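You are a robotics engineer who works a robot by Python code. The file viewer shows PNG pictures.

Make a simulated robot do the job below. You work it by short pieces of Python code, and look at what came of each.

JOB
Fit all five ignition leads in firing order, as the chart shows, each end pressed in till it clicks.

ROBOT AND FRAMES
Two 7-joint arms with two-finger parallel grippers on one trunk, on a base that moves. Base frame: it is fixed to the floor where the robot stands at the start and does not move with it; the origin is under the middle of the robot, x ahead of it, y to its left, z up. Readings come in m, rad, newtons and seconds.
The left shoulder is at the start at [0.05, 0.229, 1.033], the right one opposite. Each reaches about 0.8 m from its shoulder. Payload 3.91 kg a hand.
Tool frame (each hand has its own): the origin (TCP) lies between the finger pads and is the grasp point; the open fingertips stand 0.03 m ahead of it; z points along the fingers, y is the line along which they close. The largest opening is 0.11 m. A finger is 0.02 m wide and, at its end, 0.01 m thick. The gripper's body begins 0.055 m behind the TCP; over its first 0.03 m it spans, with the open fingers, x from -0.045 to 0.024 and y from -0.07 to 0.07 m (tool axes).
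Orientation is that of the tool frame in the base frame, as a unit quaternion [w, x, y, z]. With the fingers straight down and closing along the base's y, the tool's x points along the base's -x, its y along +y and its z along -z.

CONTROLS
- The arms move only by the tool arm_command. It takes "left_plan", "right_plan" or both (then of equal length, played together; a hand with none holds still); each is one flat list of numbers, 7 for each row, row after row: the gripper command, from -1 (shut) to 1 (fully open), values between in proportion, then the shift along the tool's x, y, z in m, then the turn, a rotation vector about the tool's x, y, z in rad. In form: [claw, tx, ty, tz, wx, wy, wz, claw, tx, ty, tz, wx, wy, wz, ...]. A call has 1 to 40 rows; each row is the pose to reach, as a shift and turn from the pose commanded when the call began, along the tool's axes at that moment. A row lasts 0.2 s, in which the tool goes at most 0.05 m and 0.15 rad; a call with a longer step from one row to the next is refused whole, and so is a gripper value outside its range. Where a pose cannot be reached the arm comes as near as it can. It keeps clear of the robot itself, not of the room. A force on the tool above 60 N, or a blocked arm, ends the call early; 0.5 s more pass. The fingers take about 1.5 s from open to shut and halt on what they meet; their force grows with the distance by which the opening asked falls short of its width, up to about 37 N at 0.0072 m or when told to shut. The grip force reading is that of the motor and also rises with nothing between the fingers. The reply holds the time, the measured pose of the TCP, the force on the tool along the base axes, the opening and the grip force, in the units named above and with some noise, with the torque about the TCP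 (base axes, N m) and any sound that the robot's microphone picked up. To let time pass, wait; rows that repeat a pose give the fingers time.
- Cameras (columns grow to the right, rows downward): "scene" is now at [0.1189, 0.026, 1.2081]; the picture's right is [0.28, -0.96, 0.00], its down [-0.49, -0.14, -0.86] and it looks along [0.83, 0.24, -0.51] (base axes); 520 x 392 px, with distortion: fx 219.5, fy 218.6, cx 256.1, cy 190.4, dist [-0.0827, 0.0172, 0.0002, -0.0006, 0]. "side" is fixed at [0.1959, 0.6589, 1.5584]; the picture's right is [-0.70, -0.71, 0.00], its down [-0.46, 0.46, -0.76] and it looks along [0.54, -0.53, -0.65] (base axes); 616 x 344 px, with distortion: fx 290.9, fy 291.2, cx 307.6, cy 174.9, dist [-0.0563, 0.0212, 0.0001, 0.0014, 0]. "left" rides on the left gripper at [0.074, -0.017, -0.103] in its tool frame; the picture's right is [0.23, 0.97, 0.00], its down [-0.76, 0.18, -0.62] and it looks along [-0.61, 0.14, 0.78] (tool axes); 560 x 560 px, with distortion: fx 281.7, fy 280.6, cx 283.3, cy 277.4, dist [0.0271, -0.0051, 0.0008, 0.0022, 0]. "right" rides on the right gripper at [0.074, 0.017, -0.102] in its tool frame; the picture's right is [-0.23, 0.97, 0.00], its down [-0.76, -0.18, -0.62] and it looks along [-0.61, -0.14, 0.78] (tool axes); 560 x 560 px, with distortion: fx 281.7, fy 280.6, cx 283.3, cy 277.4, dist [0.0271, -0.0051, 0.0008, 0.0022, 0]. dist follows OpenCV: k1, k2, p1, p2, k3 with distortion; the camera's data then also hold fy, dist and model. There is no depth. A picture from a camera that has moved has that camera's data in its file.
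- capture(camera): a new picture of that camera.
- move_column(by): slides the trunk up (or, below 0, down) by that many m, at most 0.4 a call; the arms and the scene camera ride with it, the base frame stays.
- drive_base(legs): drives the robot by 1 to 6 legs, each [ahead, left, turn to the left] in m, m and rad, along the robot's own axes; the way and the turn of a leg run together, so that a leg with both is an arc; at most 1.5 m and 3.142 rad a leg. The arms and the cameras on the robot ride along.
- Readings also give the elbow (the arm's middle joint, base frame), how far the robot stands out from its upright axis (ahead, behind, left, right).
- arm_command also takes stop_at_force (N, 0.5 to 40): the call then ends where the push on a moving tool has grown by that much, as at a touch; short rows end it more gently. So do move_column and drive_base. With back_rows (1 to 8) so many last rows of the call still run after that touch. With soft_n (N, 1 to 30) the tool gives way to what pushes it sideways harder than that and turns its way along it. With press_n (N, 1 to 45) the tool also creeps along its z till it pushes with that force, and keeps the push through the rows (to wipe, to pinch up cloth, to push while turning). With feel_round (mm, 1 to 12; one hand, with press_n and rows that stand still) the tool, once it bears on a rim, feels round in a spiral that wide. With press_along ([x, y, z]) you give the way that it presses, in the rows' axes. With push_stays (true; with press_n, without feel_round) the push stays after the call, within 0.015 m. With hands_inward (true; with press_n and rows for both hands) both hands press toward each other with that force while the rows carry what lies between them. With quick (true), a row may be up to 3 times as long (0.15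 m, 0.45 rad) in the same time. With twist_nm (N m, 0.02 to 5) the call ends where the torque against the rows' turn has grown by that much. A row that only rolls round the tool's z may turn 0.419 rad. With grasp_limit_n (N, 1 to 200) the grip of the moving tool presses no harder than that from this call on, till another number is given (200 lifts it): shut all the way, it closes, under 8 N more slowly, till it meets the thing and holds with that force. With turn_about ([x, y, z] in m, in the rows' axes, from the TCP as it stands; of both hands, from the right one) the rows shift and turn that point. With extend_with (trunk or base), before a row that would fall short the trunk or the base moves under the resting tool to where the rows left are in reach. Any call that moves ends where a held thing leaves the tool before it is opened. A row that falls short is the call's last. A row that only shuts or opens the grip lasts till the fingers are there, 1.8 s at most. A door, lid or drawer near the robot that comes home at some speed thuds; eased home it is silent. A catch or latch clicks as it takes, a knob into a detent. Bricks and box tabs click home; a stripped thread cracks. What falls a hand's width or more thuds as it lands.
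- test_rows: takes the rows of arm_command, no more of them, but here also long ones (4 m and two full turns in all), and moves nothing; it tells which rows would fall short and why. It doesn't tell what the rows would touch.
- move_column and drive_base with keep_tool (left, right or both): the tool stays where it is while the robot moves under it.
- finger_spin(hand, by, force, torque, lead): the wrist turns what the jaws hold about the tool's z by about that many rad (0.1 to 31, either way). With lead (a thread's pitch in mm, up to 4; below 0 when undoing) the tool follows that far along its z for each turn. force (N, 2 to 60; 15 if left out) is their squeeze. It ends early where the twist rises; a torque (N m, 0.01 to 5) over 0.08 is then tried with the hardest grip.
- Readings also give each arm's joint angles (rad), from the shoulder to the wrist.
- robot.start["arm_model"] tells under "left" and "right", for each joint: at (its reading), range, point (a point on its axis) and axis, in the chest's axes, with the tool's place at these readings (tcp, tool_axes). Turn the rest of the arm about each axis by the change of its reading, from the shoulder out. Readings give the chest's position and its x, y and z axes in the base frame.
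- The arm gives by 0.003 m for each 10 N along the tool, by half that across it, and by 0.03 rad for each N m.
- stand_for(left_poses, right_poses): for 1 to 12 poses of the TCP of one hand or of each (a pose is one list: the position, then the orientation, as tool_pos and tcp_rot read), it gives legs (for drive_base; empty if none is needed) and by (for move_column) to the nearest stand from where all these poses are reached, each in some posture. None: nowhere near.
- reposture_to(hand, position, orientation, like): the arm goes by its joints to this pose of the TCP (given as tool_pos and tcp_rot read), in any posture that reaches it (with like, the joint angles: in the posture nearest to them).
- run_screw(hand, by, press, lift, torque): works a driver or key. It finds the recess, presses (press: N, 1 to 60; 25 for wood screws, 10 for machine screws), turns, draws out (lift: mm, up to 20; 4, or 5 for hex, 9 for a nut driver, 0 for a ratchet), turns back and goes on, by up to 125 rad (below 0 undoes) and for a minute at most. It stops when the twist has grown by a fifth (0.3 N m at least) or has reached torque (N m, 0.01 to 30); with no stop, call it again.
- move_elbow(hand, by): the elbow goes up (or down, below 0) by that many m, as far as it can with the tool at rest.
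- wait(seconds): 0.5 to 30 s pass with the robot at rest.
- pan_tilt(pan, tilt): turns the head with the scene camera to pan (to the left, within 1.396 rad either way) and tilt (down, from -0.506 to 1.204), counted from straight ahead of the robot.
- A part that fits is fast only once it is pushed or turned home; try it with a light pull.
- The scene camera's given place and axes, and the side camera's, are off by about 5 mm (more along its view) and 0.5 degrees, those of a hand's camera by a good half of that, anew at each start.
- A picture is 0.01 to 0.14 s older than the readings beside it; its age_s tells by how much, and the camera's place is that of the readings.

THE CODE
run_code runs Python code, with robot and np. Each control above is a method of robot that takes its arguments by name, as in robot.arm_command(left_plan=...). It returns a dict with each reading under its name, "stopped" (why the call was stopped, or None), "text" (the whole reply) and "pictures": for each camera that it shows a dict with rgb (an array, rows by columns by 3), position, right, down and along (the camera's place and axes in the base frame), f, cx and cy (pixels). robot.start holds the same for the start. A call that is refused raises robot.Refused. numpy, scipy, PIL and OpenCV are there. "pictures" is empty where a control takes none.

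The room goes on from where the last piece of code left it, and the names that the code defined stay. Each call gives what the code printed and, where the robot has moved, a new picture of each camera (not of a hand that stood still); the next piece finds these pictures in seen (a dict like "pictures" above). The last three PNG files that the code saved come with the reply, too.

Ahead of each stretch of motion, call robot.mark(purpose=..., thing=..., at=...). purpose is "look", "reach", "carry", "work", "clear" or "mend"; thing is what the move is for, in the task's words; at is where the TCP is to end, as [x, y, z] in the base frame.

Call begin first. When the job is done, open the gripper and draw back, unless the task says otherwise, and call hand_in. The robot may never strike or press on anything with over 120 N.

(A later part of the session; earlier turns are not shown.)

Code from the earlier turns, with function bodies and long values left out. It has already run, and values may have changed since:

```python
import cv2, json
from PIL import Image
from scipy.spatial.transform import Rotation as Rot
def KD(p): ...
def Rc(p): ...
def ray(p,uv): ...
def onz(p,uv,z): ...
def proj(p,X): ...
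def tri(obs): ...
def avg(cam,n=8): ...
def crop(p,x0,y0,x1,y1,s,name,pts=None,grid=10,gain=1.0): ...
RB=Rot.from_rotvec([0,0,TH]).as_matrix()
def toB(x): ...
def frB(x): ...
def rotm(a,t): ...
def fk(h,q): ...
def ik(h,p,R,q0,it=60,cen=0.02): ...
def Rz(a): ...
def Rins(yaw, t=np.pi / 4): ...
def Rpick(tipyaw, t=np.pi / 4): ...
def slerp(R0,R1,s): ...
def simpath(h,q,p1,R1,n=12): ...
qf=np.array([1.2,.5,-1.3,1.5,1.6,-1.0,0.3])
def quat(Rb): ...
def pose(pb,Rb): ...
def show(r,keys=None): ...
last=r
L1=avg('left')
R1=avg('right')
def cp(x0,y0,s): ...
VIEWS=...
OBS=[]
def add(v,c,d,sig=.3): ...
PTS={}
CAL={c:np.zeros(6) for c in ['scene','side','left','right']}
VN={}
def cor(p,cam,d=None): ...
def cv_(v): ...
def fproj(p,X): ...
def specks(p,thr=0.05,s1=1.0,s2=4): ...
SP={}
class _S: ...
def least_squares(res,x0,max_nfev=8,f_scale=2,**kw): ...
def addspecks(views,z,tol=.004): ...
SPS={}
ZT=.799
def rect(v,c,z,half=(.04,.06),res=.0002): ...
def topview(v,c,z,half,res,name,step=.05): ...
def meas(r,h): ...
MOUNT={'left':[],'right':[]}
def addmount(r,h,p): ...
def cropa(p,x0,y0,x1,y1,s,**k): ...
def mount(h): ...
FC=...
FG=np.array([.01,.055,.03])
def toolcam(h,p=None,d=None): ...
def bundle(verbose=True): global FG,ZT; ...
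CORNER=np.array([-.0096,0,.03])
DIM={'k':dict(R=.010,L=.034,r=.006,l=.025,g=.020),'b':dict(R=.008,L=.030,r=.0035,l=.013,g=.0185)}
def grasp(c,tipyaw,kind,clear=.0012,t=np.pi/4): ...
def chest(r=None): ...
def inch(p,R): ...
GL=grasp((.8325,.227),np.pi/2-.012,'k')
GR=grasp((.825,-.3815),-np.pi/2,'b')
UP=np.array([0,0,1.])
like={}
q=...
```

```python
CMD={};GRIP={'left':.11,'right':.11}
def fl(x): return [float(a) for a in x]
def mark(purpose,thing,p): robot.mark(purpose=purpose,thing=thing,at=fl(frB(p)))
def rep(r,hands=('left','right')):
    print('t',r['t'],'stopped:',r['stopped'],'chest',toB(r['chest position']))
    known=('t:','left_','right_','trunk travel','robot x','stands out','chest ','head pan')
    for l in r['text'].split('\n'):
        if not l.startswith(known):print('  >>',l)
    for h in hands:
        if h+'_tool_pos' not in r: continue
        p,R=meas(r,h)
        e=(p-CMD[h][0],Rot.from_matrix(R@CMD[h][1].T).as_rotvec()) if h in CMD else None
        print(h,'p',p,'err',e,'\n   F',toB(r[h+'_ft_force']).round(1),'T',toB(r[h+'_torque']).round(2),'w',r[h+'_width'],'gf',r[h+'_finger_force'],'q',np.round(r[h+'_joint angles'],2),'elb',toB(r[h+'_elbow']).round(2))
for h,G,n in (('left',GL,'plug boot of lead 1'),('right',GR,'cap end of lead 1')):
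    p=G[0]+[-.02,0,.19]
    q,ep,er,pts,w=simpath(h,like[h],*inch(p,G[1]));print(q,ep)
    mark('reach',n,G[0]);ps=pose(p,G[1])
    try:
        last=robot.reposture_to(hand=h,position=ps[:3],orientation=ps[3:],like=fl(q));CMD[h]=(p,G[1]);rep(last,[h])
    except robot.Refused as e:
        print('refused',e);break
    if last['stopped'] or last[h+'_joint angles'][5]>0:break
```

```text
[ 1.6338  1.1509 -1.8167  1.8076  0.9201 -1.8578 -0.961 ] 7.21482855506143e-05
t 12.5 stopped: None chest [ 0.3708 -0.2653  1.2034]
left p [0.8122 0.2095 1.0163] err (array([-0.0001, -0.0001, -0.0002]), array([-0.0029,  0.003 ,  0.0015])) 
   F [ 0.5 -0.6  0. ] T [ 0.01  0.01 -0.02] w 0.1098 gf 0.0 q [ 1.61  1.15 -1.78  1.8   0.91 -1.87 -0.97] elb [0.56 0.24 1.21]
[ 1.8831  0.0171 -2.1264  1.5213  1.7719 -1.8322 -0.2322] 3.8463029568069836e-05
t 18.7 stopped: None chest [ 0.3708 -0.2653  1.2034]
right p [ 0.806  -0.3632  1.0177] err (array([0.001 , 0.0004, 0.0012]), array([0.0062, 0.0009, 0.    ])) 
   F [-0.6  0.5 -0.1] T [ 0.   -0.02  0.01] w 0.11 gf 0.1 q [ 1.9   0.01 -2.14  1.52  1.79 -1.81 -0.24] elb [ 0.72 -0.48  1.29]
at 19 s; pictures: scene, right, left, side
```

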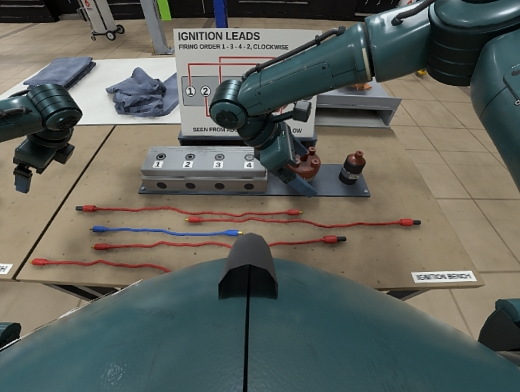

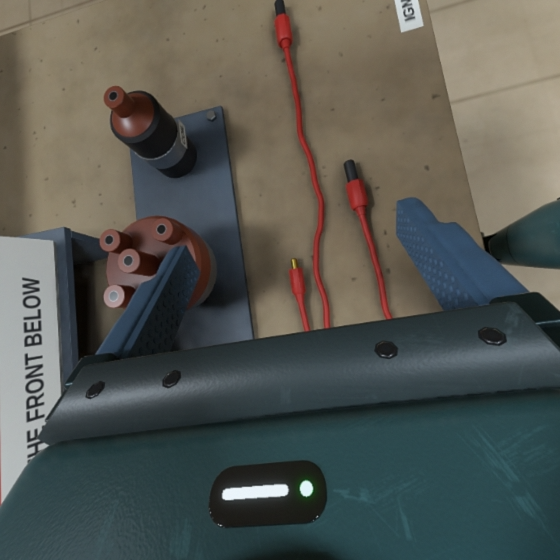

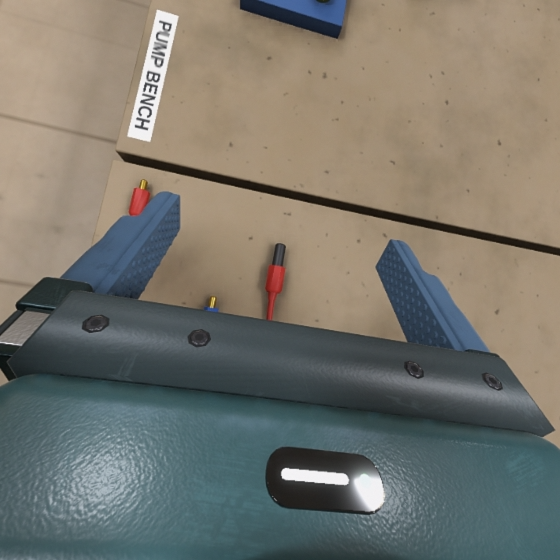

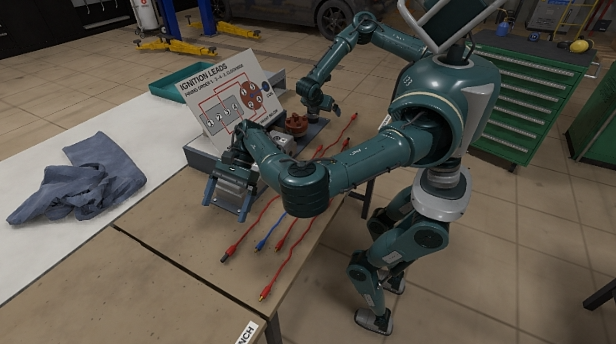

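```python
L2=avg('left',5);R2=avg('right',5)
VIEWS['L2']=('left',L2);VIEWS['R2']=('right',R2)
def findsock(q,k,res=.0001,search=.004):
    c=toB(PTS[k]);rr=.015 if k[0]=='p' else .0065
    h=rr+search+.001;im=rect(q,c[:2],c[2],(h,h),res).astype(np.float32);n=im.shape[0]
    ang=np.linspace(0,2*np.pi,48,endpoint=False);rs=np.arange(.001,rr,.0003)/res
    def cost(x):
        Y=(n/2+x[0]+np.outer(rs,np.cos(ang))).astype(np.float32);Xx=(n/2+x[1]+np.outer(rs,np.sin(ang))).astype(np.float32)
        a=cv2.remap(im,Xx,Y,cv2.INTER_LINEAR);return np.abs(a-np.median(a,1,keepdims=True)).mean()
    b=np.zeros(2)
    for st,m in ((4,int(search/res/4)),(1,4),(.25,4)):
        b=min([b+st*np.array([i,j]) for i in range(-m,m+1) for j in range(-m,m+1)],key=cost)
    pb=np.r_[c[:2]+h-(n/2+b)*res,c[2]]
    return pb,cost(b)
def addsocks(v,ks,sig=.3):
    q=cv_(v)
    for k in ks:
        pb,c=findsock(q,k);print(v,k,pb-toB(PTS[k]),round(float(c),1))
        if c<6:OBS.append((v,k,fproj(q,frB(pb))[0],sig))
def addview_specks(v,thr=.08,s1=1.5,s2=5,sig=.4):
    s=specks(VIEWS[v][1],thr,s1,s2);q=cv_(v)
    W=np.array([toB(onz(q,a[:2],ZT)) for a in s]);ok=(W[:,0]>.62)&(W[:,0]<1.2)&(W[:,1]>-.8)&(W[:,1]<.6)
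    SP[v]=s[ok];SPS[v]=sig;addspecks([v],ZT,.003)
addsocks('R2',['t1','t3','t4','tc','coil'])
addview_specks('L2');addview_specks('R2');bundle()
Image.fromarray(np.hstack([topview('L2',(.83,.23),ZT+.010,(.04,.05),.00014,None,.01),topview('R2',(.82,-.385),ZT+.008,(.04,.05),.00014,None,.01)])).save('a.png')
```

```text
R2 t1 [-0.     -0.0018  0.    ] 5.6
R2 t3 [-0.0001 -0.0011  0.    ] 2.1
R2 t4 [ 0.     -0.0013  0.    ] 2.2
R2 tc [ 0.0002 -0.0013  0.    ] 3.2
R2 coil [ 0.0002 -0.001   0.    ] 1.9
added 5
added 10
rms {'D0': 0.4, 'L0': 0.65, 'L1': 0.48, 'L2': 0.52, 'R0': 0.51, 'R1': 0.33, 'R2': 0.38, 'S0': 0.72, 'S1': 0.61, 'fl': 0.43, 'fr': 0.46}
scene [ 0.0041  0.002   0.0092 -0.0023  0.0071 -0.0049] [0.0008 0.0014 0.0008 0.0019 0.0012 0.001 ]
side [ 0.0015 -0.0001 -0.0031 -0.0035  0.0003  0.0004] [0.0022 0.0028 0.0015 0.0024 0.0022 0.0022]
left [-0.0008 -0.0001 -0.0004 -0.0019 -0.004   0.0003] [0.0002 0.0004 0.0007 0.0011 0.001  0.0009]
right [-0.0026 -0.0019 -0.0013  0.0047 -0.0021 -0.0014] [0.0002 0.0004 0.0007 0.0012 0.0011 0.0009]
ZT 0.7979747461320419 0.0008912826341817263 FG [0.0096 0.0553 0.0294]
coil [ 0.9568 -0.574   0.9202] [0.0007 0.0005 0.001 ]
p1 [0.9619 0.0118 0.8945] [0.0006 0.0005 0.0009]
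p2 [ 0.9612 -0.0763  0.8945] [0.0006 0.0004 0.0009]
p3 [ 0.9604 -0.1644  0.8945] [0.0006 0.0004 0.0009]
p4 [ 0.9597 -0.2525  0.8945] [0.0006 0.0004 0.0009]
t1 [ 0.9857 -0.387   0.9081] [0.0006 0.0004 0.0009]
t2 [ 0.9315 -0.3865  0.9081] [0.0006 0.0004 0.0009]
t3 [ 0.9852 -0.4411  0.9081] [0.0006 0.0004 0.0009]
t4 [ 0.9312 -0.4404  0.9081] [0.0006 0.0004 0.0009]
tc [ 0.9582 -0.4136  0.9203] [0.0006 0.0004 0.001 ]
at 19 s; pictures: a.png
```

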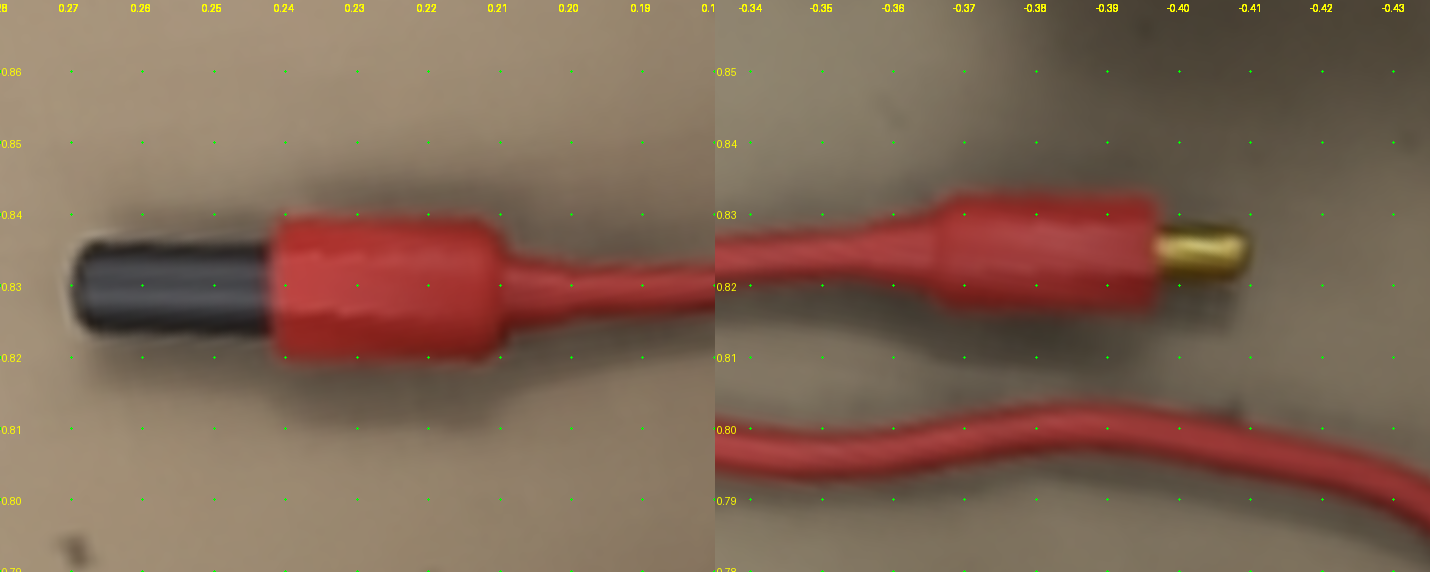

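```python
def dense(h,wps,v,wv,blend):
    P=[(CMD[h][0],CMD[h][1],GRIP[h])]
    for w in wps: P.append((np.array(w[0],float),w[1] if w[1] is not None else P[-1][1],w[2] if len(w)>2 else P[-1][2]))
    T=np.r_[0,np.cumsum([max(np.linalg.norm(b[0]-a[0])/v,Rot.from_matrix(a[1].T@b[1]).magnitude()/wv,1e-3) for a,b in zip(P,P[1:])])]
    return P,T
def sample(P,T,n,blend):
    N=600;ts=np.linspace(0,T[-1],N)
    from scipy.spatial.transform import Slerp
    pos=np.array([np.interp(ts,T,[p[0][k] for p in P]) for k in range(3)]).T
    Q=Slerp(T,Rot.from_matrix([p[1] for p in P]))(np.clip(ts,0,T[-1])).as_quat()
    for i in range(1,N):
        if Q[i]@Q[i-1]<0:Q[i]*=-1
    g=np.array([P[min(np.searchsorted(T,t,side='right'),len(P)-1)][2] for t in ts])
    m=max(1,int(N*blend/max(n-blend,1)));A=np.c_[pos,Q]
    A=np.vstack([np.repeat(A[:1],m,0),A,np.repeat(A[-1:],m,0)]);g=np.r_[np.full(m//2,g[0]),g,np.full(m+1,g[-1])]
    C=np.vstack([np.zeros(7),np.cumsum(A,0)]);B=(C[m:]-C[:-m])/m
    idx=np.round(np.linspace(0,len(B)-1,n+1)[1:]).astype(int)
    return [(B[i,:3],Rot.from_quat(B[i,3:]).as_matrix(),g[min(i,len(g)-1)]) for i in idx]
def torows(base,S):
    p0,R0=base;out=[]
    for p,R,w in S: out+=[float(np.clip(w/.055-1,-1,1))]+fl(R0.T@(p-p0))+fl(Rot.from_matrix(R0.T@R).as_rotvec())
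    return out
def plan(W,v=.035,wv=.12,blend=3):
    D={h:dense(h,w,v,wv,blend) for h,w in W.items()}
    n=int(np.ceil(max(d[1][-1] for d in D.values())))+blend
    return {h:sample(*D[h],n,blend) for h in D}
def play(S,quiet=False,**kw):
    global last
    n=len(next(iter(S.values())))
    for i in range(0,n,40):
        last=robot.arm_command(**{h+'_plan':torows(CMD[h],s[i:i+40]) for h,s in S.items()},**kw)
        for h,s in S.items():
            e=s[i:i+40][-1];GRIP[h]=e[2]
            CMD[h]=(e[0],e[1])
        if last['stopped']:break
    if not quiet or last['stopped']: rep(last,list(S))
    if last['stopped'] or 'press_n' in kw or 'soft_n' in kw:
        for h in S: CMD[h]=meas(last,h)
    return last
def go(v=.035,wv=.12,blend=3,left=None,right=None,**kw):
    W={h:w for h,w in (('left',left),('right',right)) if w}
    return play(plan(W,v,wv,blend),**kw)
def test(v=.035,wv=.12,blend=3,left=None,right=None):
    W={h:w for h,w in (('left',left),('right',right)) if w};S=plan(W,v,wv,blend)
    n=len(next(iter(S.values())));idx=np.unique(np.round(np.linspace(0,n-1,min(n,40))).astype(int))
    print('rows',n,robot.test_rows(**{h+'_plan':torows(CMD[h],[s[i] for i in idx]) for h,s in S.items()})['text'])
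def grip(quiet=False,**W):
    kw={k:W.pop(k) for k in list(W) if k not in('left','right')}
    return play({h:[(CMD[h][0],CMD[h][1],w)] for h,w in W.items()},quiet,**kw)
DIM['k'].update(L=.033,l=.027,r=.0063)
GL=grasp((.8297,.2255),np.pi/2-.012,'k');GR=grasp((.8248,-.382),-np.pi/2,'b')
W=dict(left=[(GL[0]+.03*UP,GL[1],.034)],right=[(GR[0]+.03*UP,GR[1],.024)])
test(**W)
mark('reach','both ends of lead 1',GL[0])
go(v=.03,**W);
```

```text
rows 8 every row is in reach
t 20.9 stopped: None chest [ 0.3708 -0.2653  1.2035]
  >> left joints allow a turn about the tool's z of: [2.269, -5.236]
  >> right joints allow a turn about the tool's z of: [3.316, -2.618]
left p [0.8318 0.2083 0.8566] err (array([ 0.0023,  0.0008, -0.0006]), array([0.0005, 0.0045, 0.0039])) 
   F [0.9 0.6 0. ] T [0.01 0.02 0.  ] w 0.0343 gf 0.0 q [ 1.29  0.95 -1.86  1.5   0.8  -1.56 -0.8 ] elb [0.61 0.21 1.14]
right p [ 0.8239 -0.3656  0.8582] err (array([-0.0009, -0.0015,  0.001 ]), array([-0.0013,  0.0023, -0.0031])) 
   F [ 0.8  0.2 -0.1] T [ 0.    0.   -0.03] w 0.0245 gf 0.2 q [ 1.51 -0.09 -2.26  1.19  1.56 -1.67 -0.27] elb [ 0.73 -0.45  1.17]
at 21 s; pictures: scene, right, left, side
```

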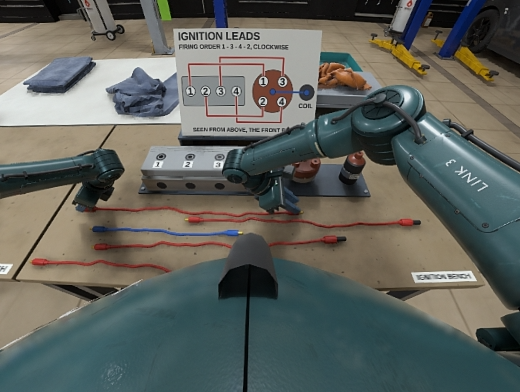

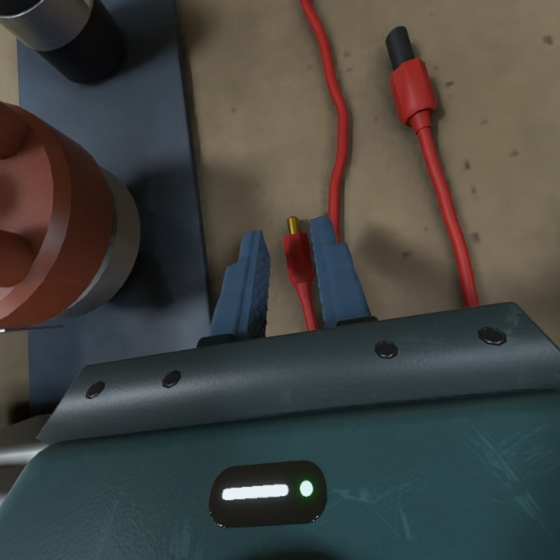

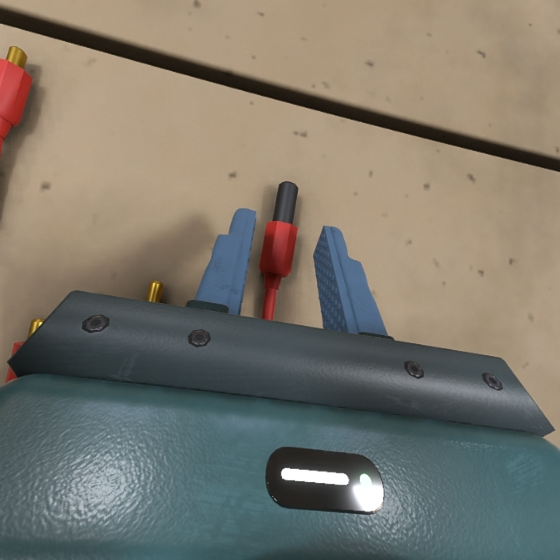

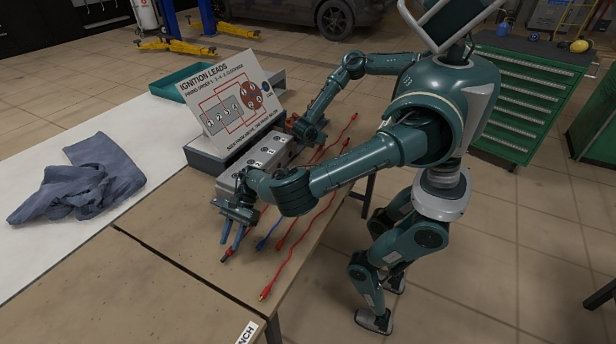

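```python
def toolfrom(p,h):
    t,R=mount(h);Rt=RB.T@Rc(p)@R.T;return toB(p['position'])-Rt@t,Rt
def look(h,n=3):
    p=avg(h,n);t,R=toolfrom(p,h)
    print(h,'cam-derived err',t-CMD[h][0],Rot.from_matrix(R@CMD[h][1].T).as_rotvec());return p
L3=look('left');R3=look('right')
for h in CMD:
    for p in (seen[h],last['pictures'].get(h)):
        if p: t,R=toolfrom(p,h);print(h,t-CMD[h][0],Rot.from_matrix(R@CMD[h][1].T).as_rotvec())
Image.fromarray(np.hstack([topview(cor(L3,'left'),(.83,.23),ZT+.010,(.04,.05),.00014,None,.01),topview(cor(R3,'right'),(.82,-.385),ZT+.008,(.04,.05),.00014,None,.01)])).save('a.png')
```

```text
left cam-derived err [ 0.0005  0.0004 -0.0011] [-0.0029  0.0038  0.0033]
right cam-derived err [-0.0001 -0.0008 -0.0009] [-0.0031  0.0021 -0.0007]
left [ 0.0005  0.0004 -0.0011] [-0.0029  0.0038  0.0033]
right [-0.0001 -0.0008 -0.0009] [-0.0031  0.0021 -0.0007]
at 21 s; pictures: a.png
```

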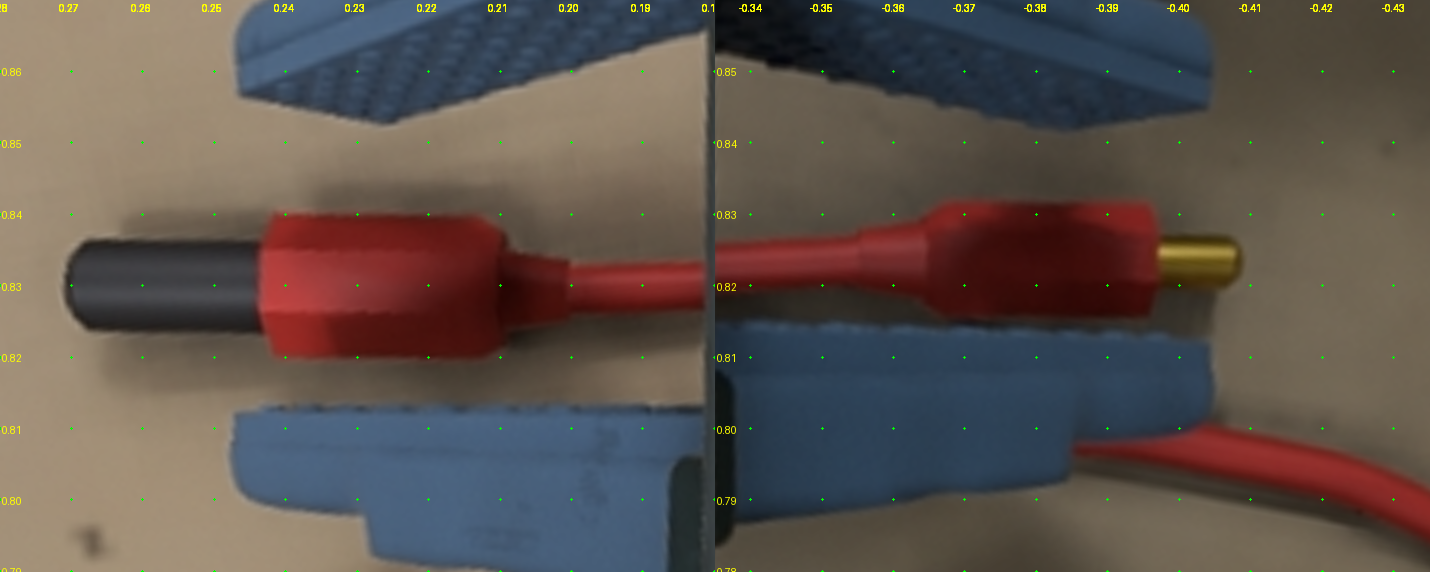

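```python
GL=grasp((.8297,.2255),np.pi/2-.003,'k',clear=.002);GR=grasp((.824,-.3805),-np.pi/2-.005,'b',clear=.002)
go(v=.015,blend=2,left=[GL],right=[GR],stop_at_force=6)
if not last['stopped']: grip(left=0,right=0)
```

```text
t 22.8 stopped: stopped in row 4 (right hand): the force on the tool changed by as much as was asked; the commanded pose now lies on the row's line, as far along as the tool got chest [ 0.371  -0.2654  1.2035]
  >> left joints allow a turn about the tool's z of: [2.269, -5.061]
  >> right joints allow a turn about the tool's z of: [3.316, -2.618]
  >> stopped in row 4 (right hand): the force on the tool changed by as much as was asked; the commanded pose now lies on the row's line, as far along as the tool got
left p [0.831  0.209  0.8322] err (array([0.0014, 0.0014, 0.0042]), array([ 0.0005,  0.0045, -0.0051])) 
   F [0.1 0.4 0. ] T [-0.02  0.01  0.04] w 0.0343 gf 0.0 q [ 1.24  0.92 -1.86  1.44  0.79 -1.52 -0.78] elb [0.61 0.2  1.13]
right p [ 0.8238 -0.3639  0.8338] err (array([-0.0003, -0.0013,  0.0058]), array([-0.0011,  0.0034,  0.0045])) 
   F [ 0.4 -0.  -0.3] T [ 0.01 -0.    0.  ] w 0.0245 gf 0.1 q [ 1.43 -0.11 -2.26  1.12  1.51 -1.66 -0.28] elb [ 0.72 -0.45  1.15]
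at 23 s; pictures: scene, right, left, side
```

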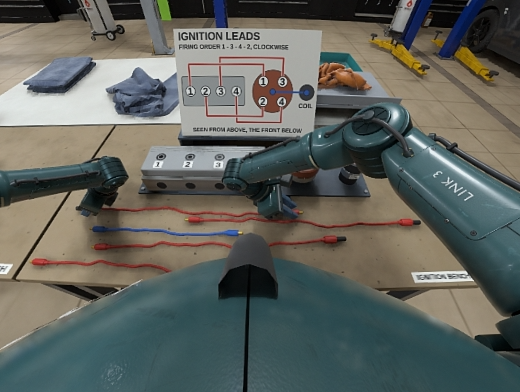

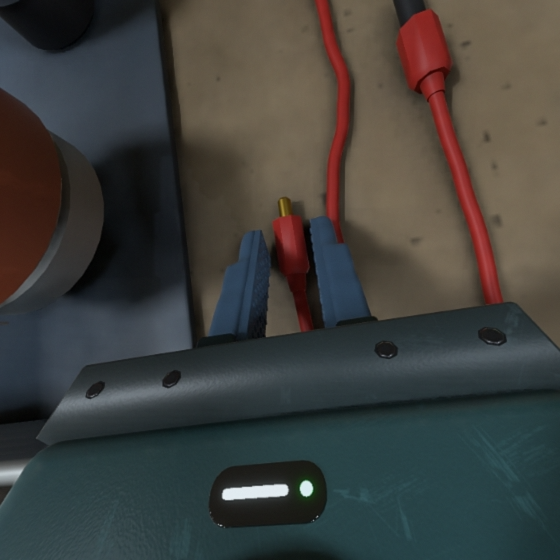

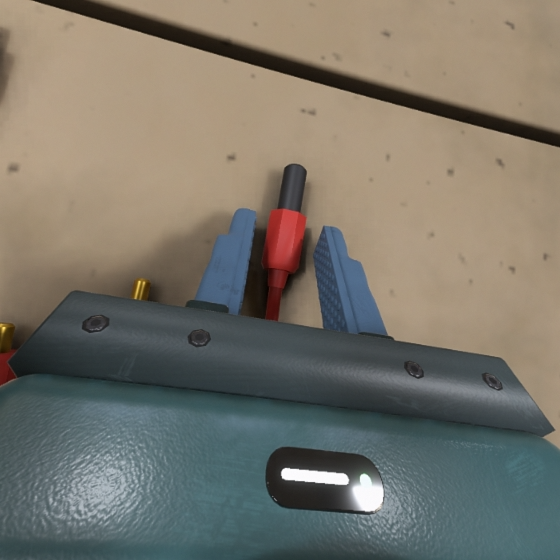

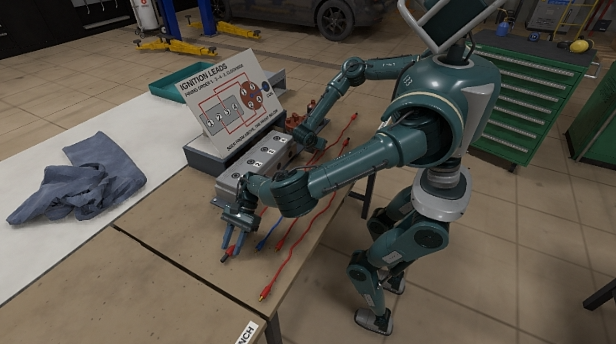

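```python
CMD['left']=GL;CMD['right']=GR
L4=look('left');R4=look('right')
t,R=toolfrom(R4,'right')
q=cor(R4,'right')
pts=[t+R@np.array([x,y,.0297]) for x in(-.0096,) for y in (-.0222,-.0122,.0122,.0222)]
print(np.array(pts))
crop(R4,200,170,380,340,6,'b.png',pts=fproj(q,frB(np.array(pts))),gain=1.4)
topview(q,(.82,-.385),ZT+.003,(.05,.08),.00014,'a.png',.01);
```

```text
left cam-derived err [0.0006 0.0013 0.0048] [-0.0005  0.0037 -0.0068]
right cam-derived err [0.0016 0.0003 0.0038] [-0.0011  0.0022  0.0032]
[[ 0.8478 -0.3766  0.804 ]
 [ 0.8378 -0.3766  0.804 ]
 [ 0.8134 -0.3765  0.804 ]
 [ 0.8034 -0.3765  0.8041]]
at 23 s; pictures: b.png, a.png
```

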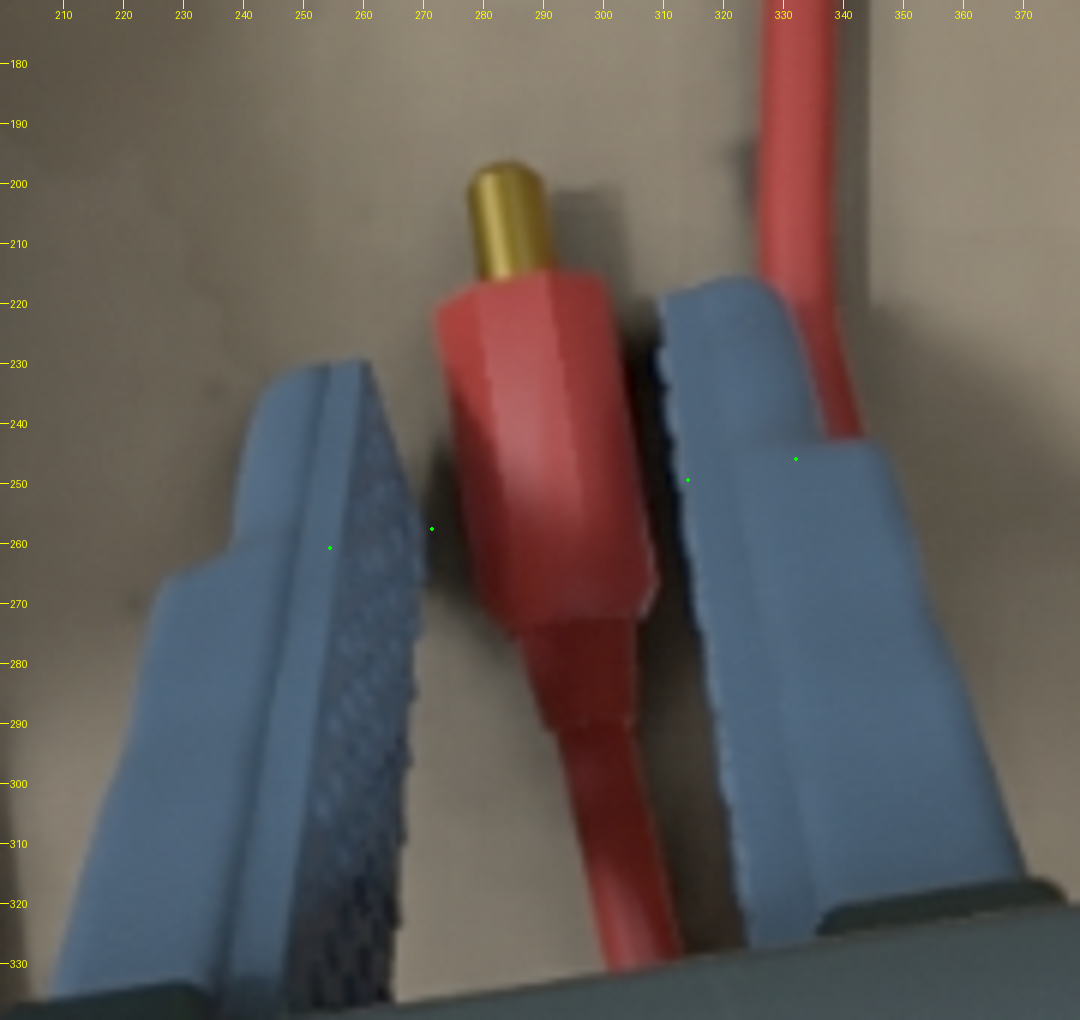

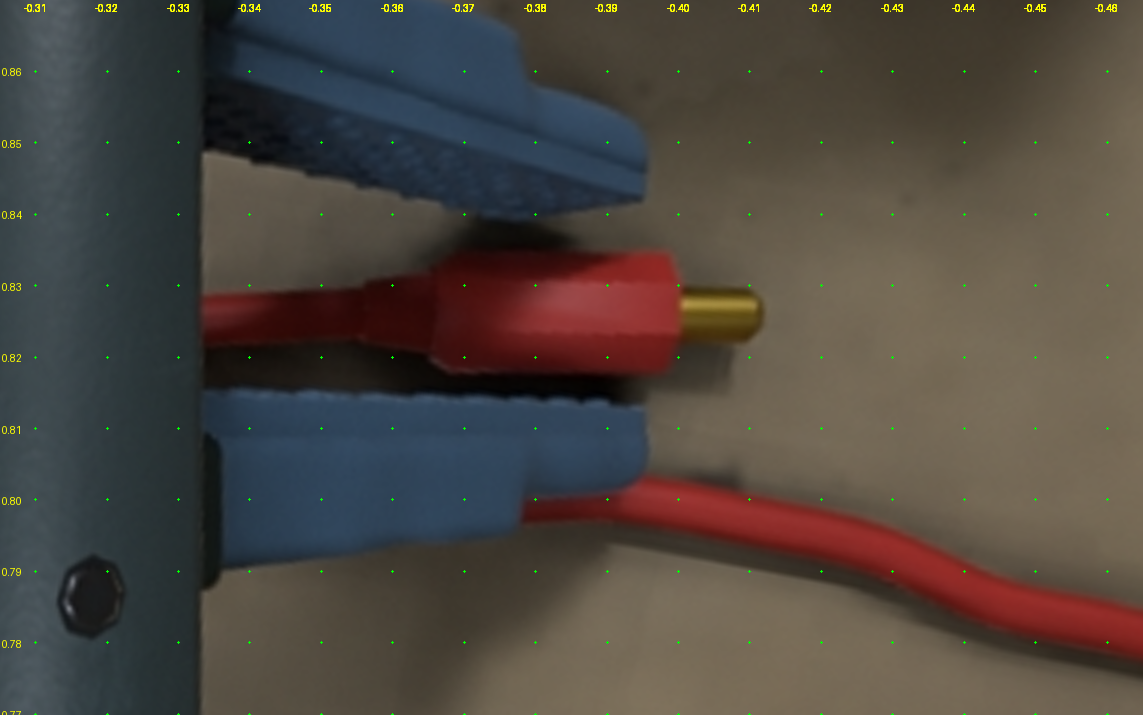

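```python
CMD['left']=(GL[0]+.005*UP,GL[1]);CMD['right']=(GR[0]+.005*UP,GR[1])
def best(h):
    a=meas(last,h);b=toolfrom(robot.capture(camera=h)['pictures'][h],h)
    return (a[0]+b[0])/2,slerp(a[1],b[1],.5)
def play(S,quiet=False,**kw):
    global last
    n=len(next(iter(S.values())));st={h:CMD[h] for h in S}
    for i in range(0,n,40):
        last=robot.arm_command(**{h+'_plan':torows(CMD[h],s[i:i+40]) for h,s in S.items()},**kw)
        for h,s in S.items():
            e=s[i:i+40][-1];GRIP[h]=e[2];CMD[h]=(e[0],e[1])
        if last['stopped']:break
    if not quiet or last['stopped']: rep(last,list(S))
    if 'press_n' in kw or 'soft_n' in kw:
        for h in S: CMD[h]=(best(h)[0],CMD[h][1])
    elif last['stopped']:
        for h,s in S.items():
            m=best(h)[0];N=[st[h]]+[a[:2] for a in s]
            c=[(a[0]+(b[0]-a[0])*t,a[1],b[1],t) for a,b in zip(N,N[1:]) for t in np.linspace(0,1,60)]
            b=min(c,key=lambda x:np.linalg.norm(x[0]-m));CMD[h]=(b[0],slerp(*b[1:]));print(h,'CMD now',CMD[h][0],'meas',m)
    return last
GR2=(GR[0]+[.0032,-.0005,0],GR[1])
go(v=.005,blend=1,left=[GL],right=[(GR2[0]+.005*UP,None),GR2],stop_at_force=8)
if not last['stopped']: grip(left=0,right=0)
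```

```text
t 23.7 stopped: None chest [ 0.3708 -0.2653  1.2035]
  >> left joints allow a turn about the tool's z of: [2.443, -5.061]
  >> right joints allow a turn about the tool's z of: [3.316, -2.618]
left p [0.8299 0.2067 0.8286] err (array([ 0.0002, -0.0008,  0.0006]), array([-0.001 ,  0.0034, -0.0055])) 
   F [ 0.5 -0.2 -0.6] T [0.03 0.   0.02] w 0.0343 gf 0.1 q [ 1.23  0.91 -1.86  1.43  0.79 -1.51 -0.78] elb [0.61 0.2  1.13]
right p [ 0.8285 -0.3629  0.8282] err (array([0.0012, 0.0001, 0.0002]), array([0.0004, 0.0013, 0.0036])) 
   F [-1.4 -0.7  2.2] T [-0.03 -0.    0.  ] w 0.0245 gf 0.1 q [ 1.42 -0.12 -2.26  1.08  1.5  -1.66 -0.3 ] elb [ 0.72 -0.44  1.14]
t 24.2 stopped: None chest [ 0.3708 -0.2653  1.2035]
  >> left joints allow a turn about the tool's z of: [2.443, -5.061]
  >> right joints allow a turn about the tool's z of: [3.316, -2.618]
left p [0.8301 0.2068 0.8287] err (array([ 0.0005, -0.0008,  0.0007]), array([-0.0022,  0.0043,  0.0039])) 
   F [ 0.8 -0.5  0. ] T [ 0.03 -0.01 -0.01] w 0.018 gf 36.7 q [ 1.23  0.91 -1.86  1.43  0.79 -1.52 -0.77] elb [0.61 0.2  1.13]
right p [ 0.8286 -0.3627  0.8281] err (array([0.0013, 0.0004, 0.0001]), array([-0.0021,  0.0004,  0.0045])) 
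   F [-0.3  0.1  4.3] T [-0.02 -0.02  0.03] w 0.0145 gf 37.1 q [ 1.42 -0.12 -2.26  1.08  1.5  -1.66 -0.3 ] elb [ 0.72 -0.44  1.14]
at 24 s; pictures: scene, right, left, side
```

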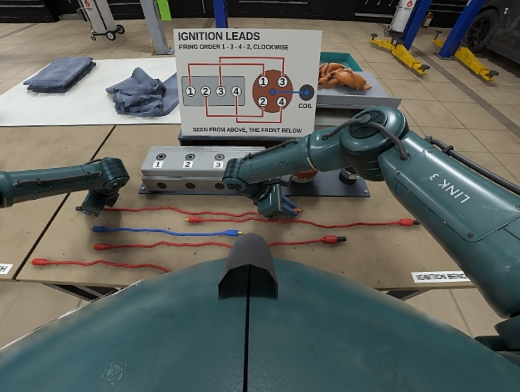

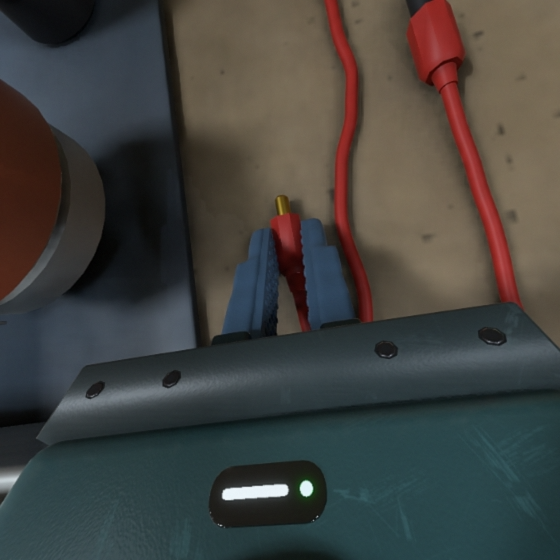

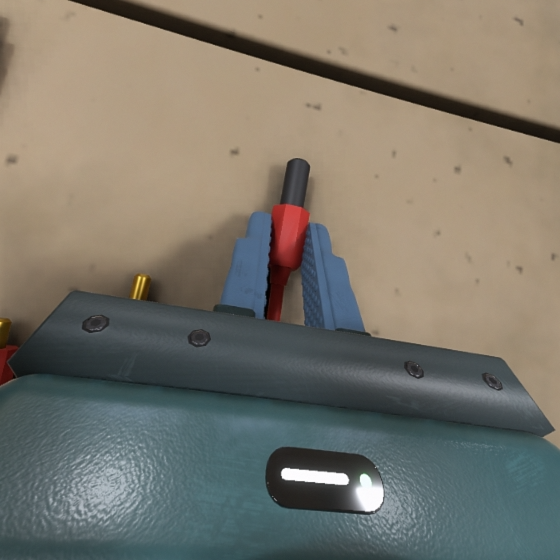

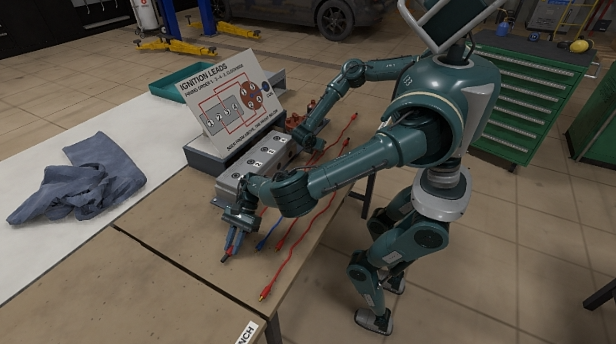

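```python
HELD={}
def nominal(kind,clear=.001,t=np.pi/4):
    D=DIM[kind];a=np.array([np.cos(t),0,np.sin(t)]);up=np.array([np.sin(t),0,-np.cos(t)])
    return dict(kind=kind,a=a,tip=CORNER+up*(D['R']-clear)+a*(D['g']+D['l']))
def modelpts(H):
    D=DIM[H['kind']];a=H['a'];y=np.array([0,1.,0]);y=y-a*(a@y);y/=np.linalg.norm(y);n=np.cross(y,a);P=[]
    Rv=D['R']/np.cos(np.pi/8)
    for s in (D['l'],D['l']+D['L']-.003):
        P+=[H['tip']-a*s+Rv*(np.cos(t)*n+np.sin(t)*y) for t in np.pi/8+np.arange(-2,2)*np.pi/4]
    for s in (.003,D['l']*.5,D['l']*.8):
        P+=[H['tip']-a*s+D['r']*sg*y for sg in (-1,1)]
    return np.array(P+[H['tip']])
def heldimg(h,p=None,box=(245,145,335,285),s=7,extra=None):
    p=p or avg(h,3);P=modelpts(HELD[h])
    return cropa(p,*box,s,pts=fproj(toolcam(h),P),gain=1.4)
HELD['left']=nominal('k');HELD['right']=nominal('b',0.0003)
PICK={h:avg(h,3) for h in HELD}
Image.fromarray(np.hstack([heldimg('left'),heldimg('right')])).save('a.png')
topview('R1',(.98,-.36),.8945,(.12,.25),.0004,'b.png',.02)
def at(h,tip,yaw):
    H=HELD[h];R=Rins(yaw);a=R@H['a'];ax=np.cross(a,-UP);s=np.linalg.norm(ax)
    if s>1e-9:R=Rot.from_rotvec(ax/s*np.arctan2(s,-a[2])).as_matrix()@R
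    return np.array(tip,float)-R@H['tip'],R
def SK(k): return toB(PTS[k])
l1=at('left',[.96,.10,1.02],-.3);r1=at('right',[.96,-.40,1.03],.2)
W=dict(left=[(GL[0]+[0,-.01,.07],None),l1],right=[(GR2[0]+[0,0,.07],None),(GR2[0]+[0.01,-.01,.16],slerp(GR2[1],r1[1],.25)),r1])
test(**W)
```

```text
rows 22 every row is in reach
at 24 s; pictures: scene, side, a.png, b.png
```

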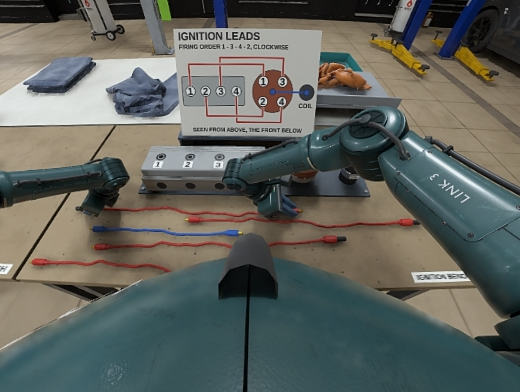

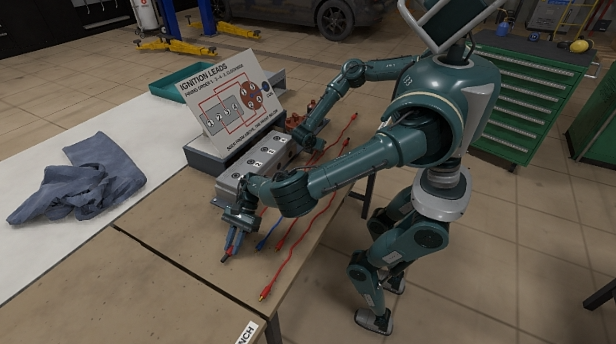

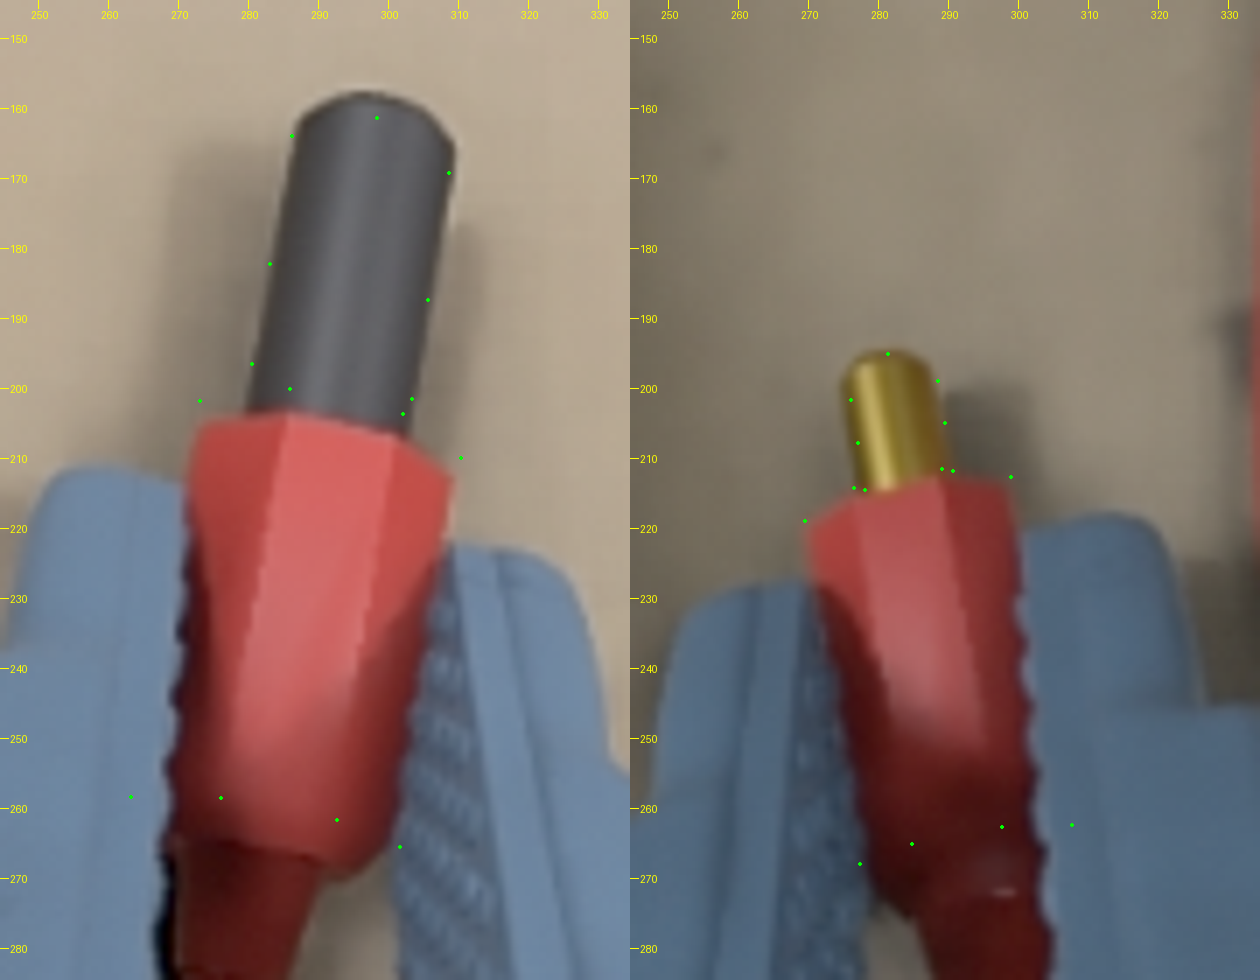

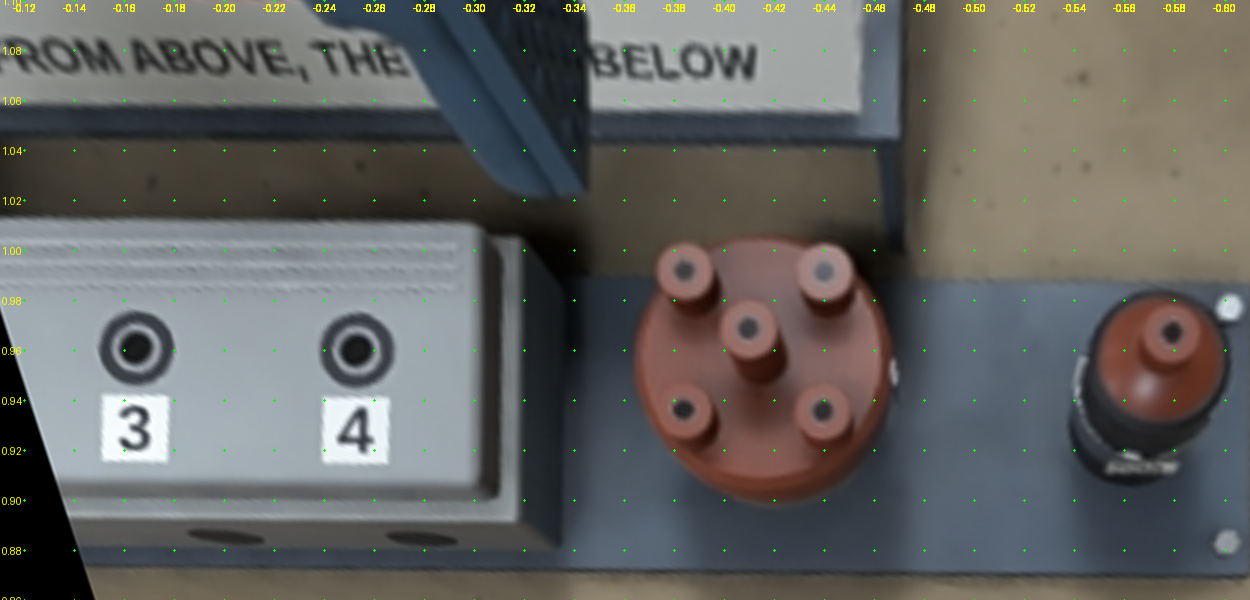

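```python
DIM['k'].update(l=.030,L=.034,g=.018);HELD['left']=nominal('k');DIM['k']['g']=.020
l1=at('left',[1.01,.085,1.02],-.3);r1=at('right',[1.015,-.39,1.03],.2)
W=dict(left=[(GL[0]+[0,-.01,.07],None),(GL[0]+[.02,-.05,.16],slerp(GL[1],l1[1],.25)),l1],right=[(GR2[0]+[0,0,.07],None),(GR2[0]+[0.01,-.005,.16],slerp(GR2[1],r1[1],.25)),r1])
S=plan(W)
def tail(h,s): 
    H=HELD[h];D=DIM[H['kind']];return s[0]+s[1]@(H['tip']-H['a']*(D['l']+D['L']+.01))
print([round(np.linalg.norm(tail('left',a)-tail('right',b)),3) for a,b in zip(S['left'],S['right'])])
mark('carry','lead 1 to plug 1 and cap tower 1',at('left',SK('p1'),-.3)[0])
play(S);
```

```text
[np.float64(0.551), np.float64(0.549), np.float64(0.544), np.float64(0.536), np.float64(0.527), np.float64(0.516), np.float64(0.506), np.float64(0.498), np.float64(0.493), np.float64(0.489), np.float64(0.485), np.float64(0.482), np.float64(0.48), np.float64(0.478), np.float64(0.477), np.float64(0.476), np.float64(0.475), np.float64(0.475), np.float64(0.475), np.float64(0.475), np.float64(0.475), np.float64(0.475)]
t 29.1 stopped: None chest [ 0.3709 -0.2653  1.2035]
  >> left joints allow a turn about the tool's z of: [3.142, -2.793]
  >> right joints allow a turn about the tool's z of: [3.142, -4.363]
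left p [0.9904 0.0899 1.0839] err (array([-0.0014, -0.0007,  0.0015]), array([-0.0001, -0.0051,  0.0021])) 
   F [ 0.6 -0.9 -0.4] T [0.11 0.02 0.  ] w 0.018 gf 36.8 q [ 1.37  1.08 -1.25  1.51  1.37 -0.92  0.13] elb [0.58 0.23 1.18]
right p [ 0.9966 -0.3939  1.0765] err (array([0.0015, 0.0002, 0.0006]), array([-0.0013, -0.0012,  0.0001])) 
   F [ 0.7  1.7 -0.6] T [-0.02  0.02  0.1 ] w 0.0145 gf 37.0 q [ 1.77  0.61 -1.83  1.62  1.05 -0.92  1.06] elb [ 0.68 -0.66  1.25]
at 29 s; pictures: scene, right, left, side
```

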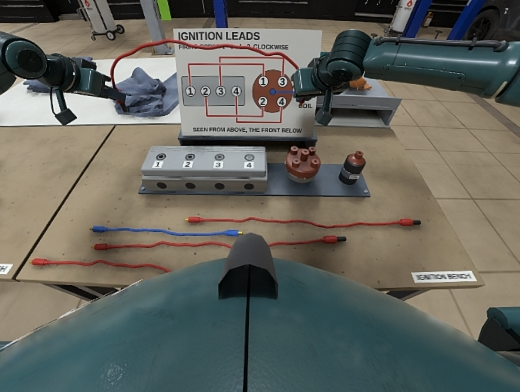

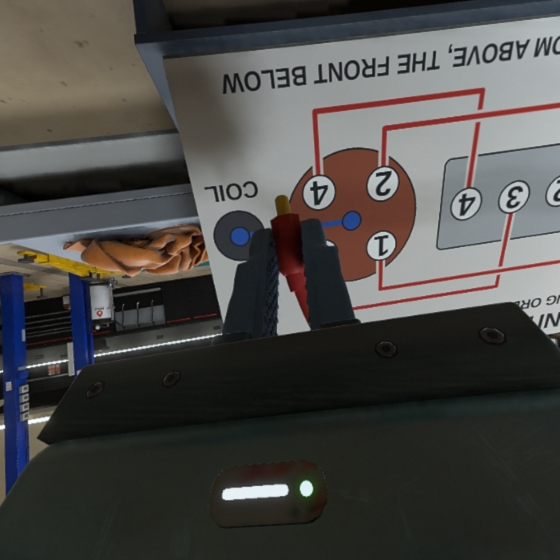

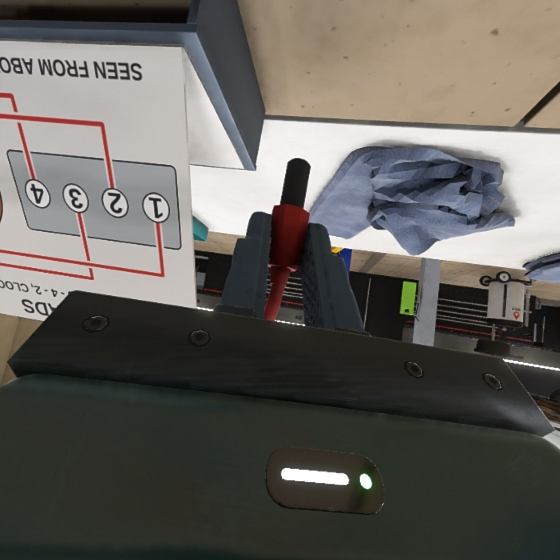

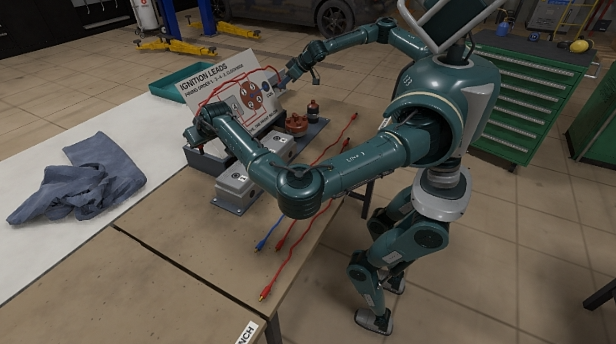

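```python
YAW={'left':-.3,'right':.2}
l2=at('left',SK('p1')+.006*UP,YAW['left']);r2=at('right',SK('t1')+.006*UP,YAW['right'])
go(v=.03,left=[(l2[0]+.04*UP,l2[1]),l2],right=[(r2[0]+.04*UP,r2[1]),r2])
def hoverimg(h,k,s=6,box=(235,115,345,255)):
    p=look(h,4);q=cor(p,h);c=SK(k);rr=.0148 if k[0]=='p' else .0112
    ring=np.array([c+rr*np.array([np.cos(t),np.sin(t),0]) for t in np.arange(16)*np.pi/8]+[c])
    uv=np.vstack([fproj(toolcam(h),modelpts(HELD[h])),fproj(q,frB(ring))])
    return p,cropa(p,*box,s,pts=uv,gain=1.4)
HL,a=hoverimg('left','p1');HR,b=hoverimg('right','t1')
Image.fromarray(np.hstack([a,b])).save('a.png')
```

```text
t 33.4 stopped: None chest [ 0.3709 -0.2653  1.2032]
  >> left joints allow a turn about the tool's z of: [4.189, -3.84]
  >> right joints allow a turn about the tool's z of: [3.142, -4.887]
left p [0.9431 0.0153 0.9639] err (array([-0.0006, -0.0021,  0.001 ]), array([ 0.0012, -0.0009,  0.0021])) 
   F [-0.   1.3 -1. ] T [ 0.01  0.01 -0.02] w 0.018 gf 37.1 q [ 1.16  1.08 -1.37  1.77  0.94 -0.74  0.59] elb [0.57 0.23 1.14]
right p [ 0.9676 -0.3901  0.9603] err (array([0.0019, 0.0009, 0.0003]), array([-0.0013, -0.0012,  0.0001])) 
   F [-0.2 -0.8  0.1] T [-0.08  0.05  0.02] w 0.0144 gf 36.9 q [ 1.55  0.62 -1.9   1.69  0.7  -0.86  1.31] elb [ 0.68 -0.66  1.19]
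left cam-derived err [-0.0017 -0.0017 -0.0008] [-0.0013 -0.0012  0.0017]
right cam-derived err [ 0.0015 -0.0003 -0.0004] [-0.0012 -0.0035  0.0008]
at 34 s; pictures: scene, right, left, side, a.png
```

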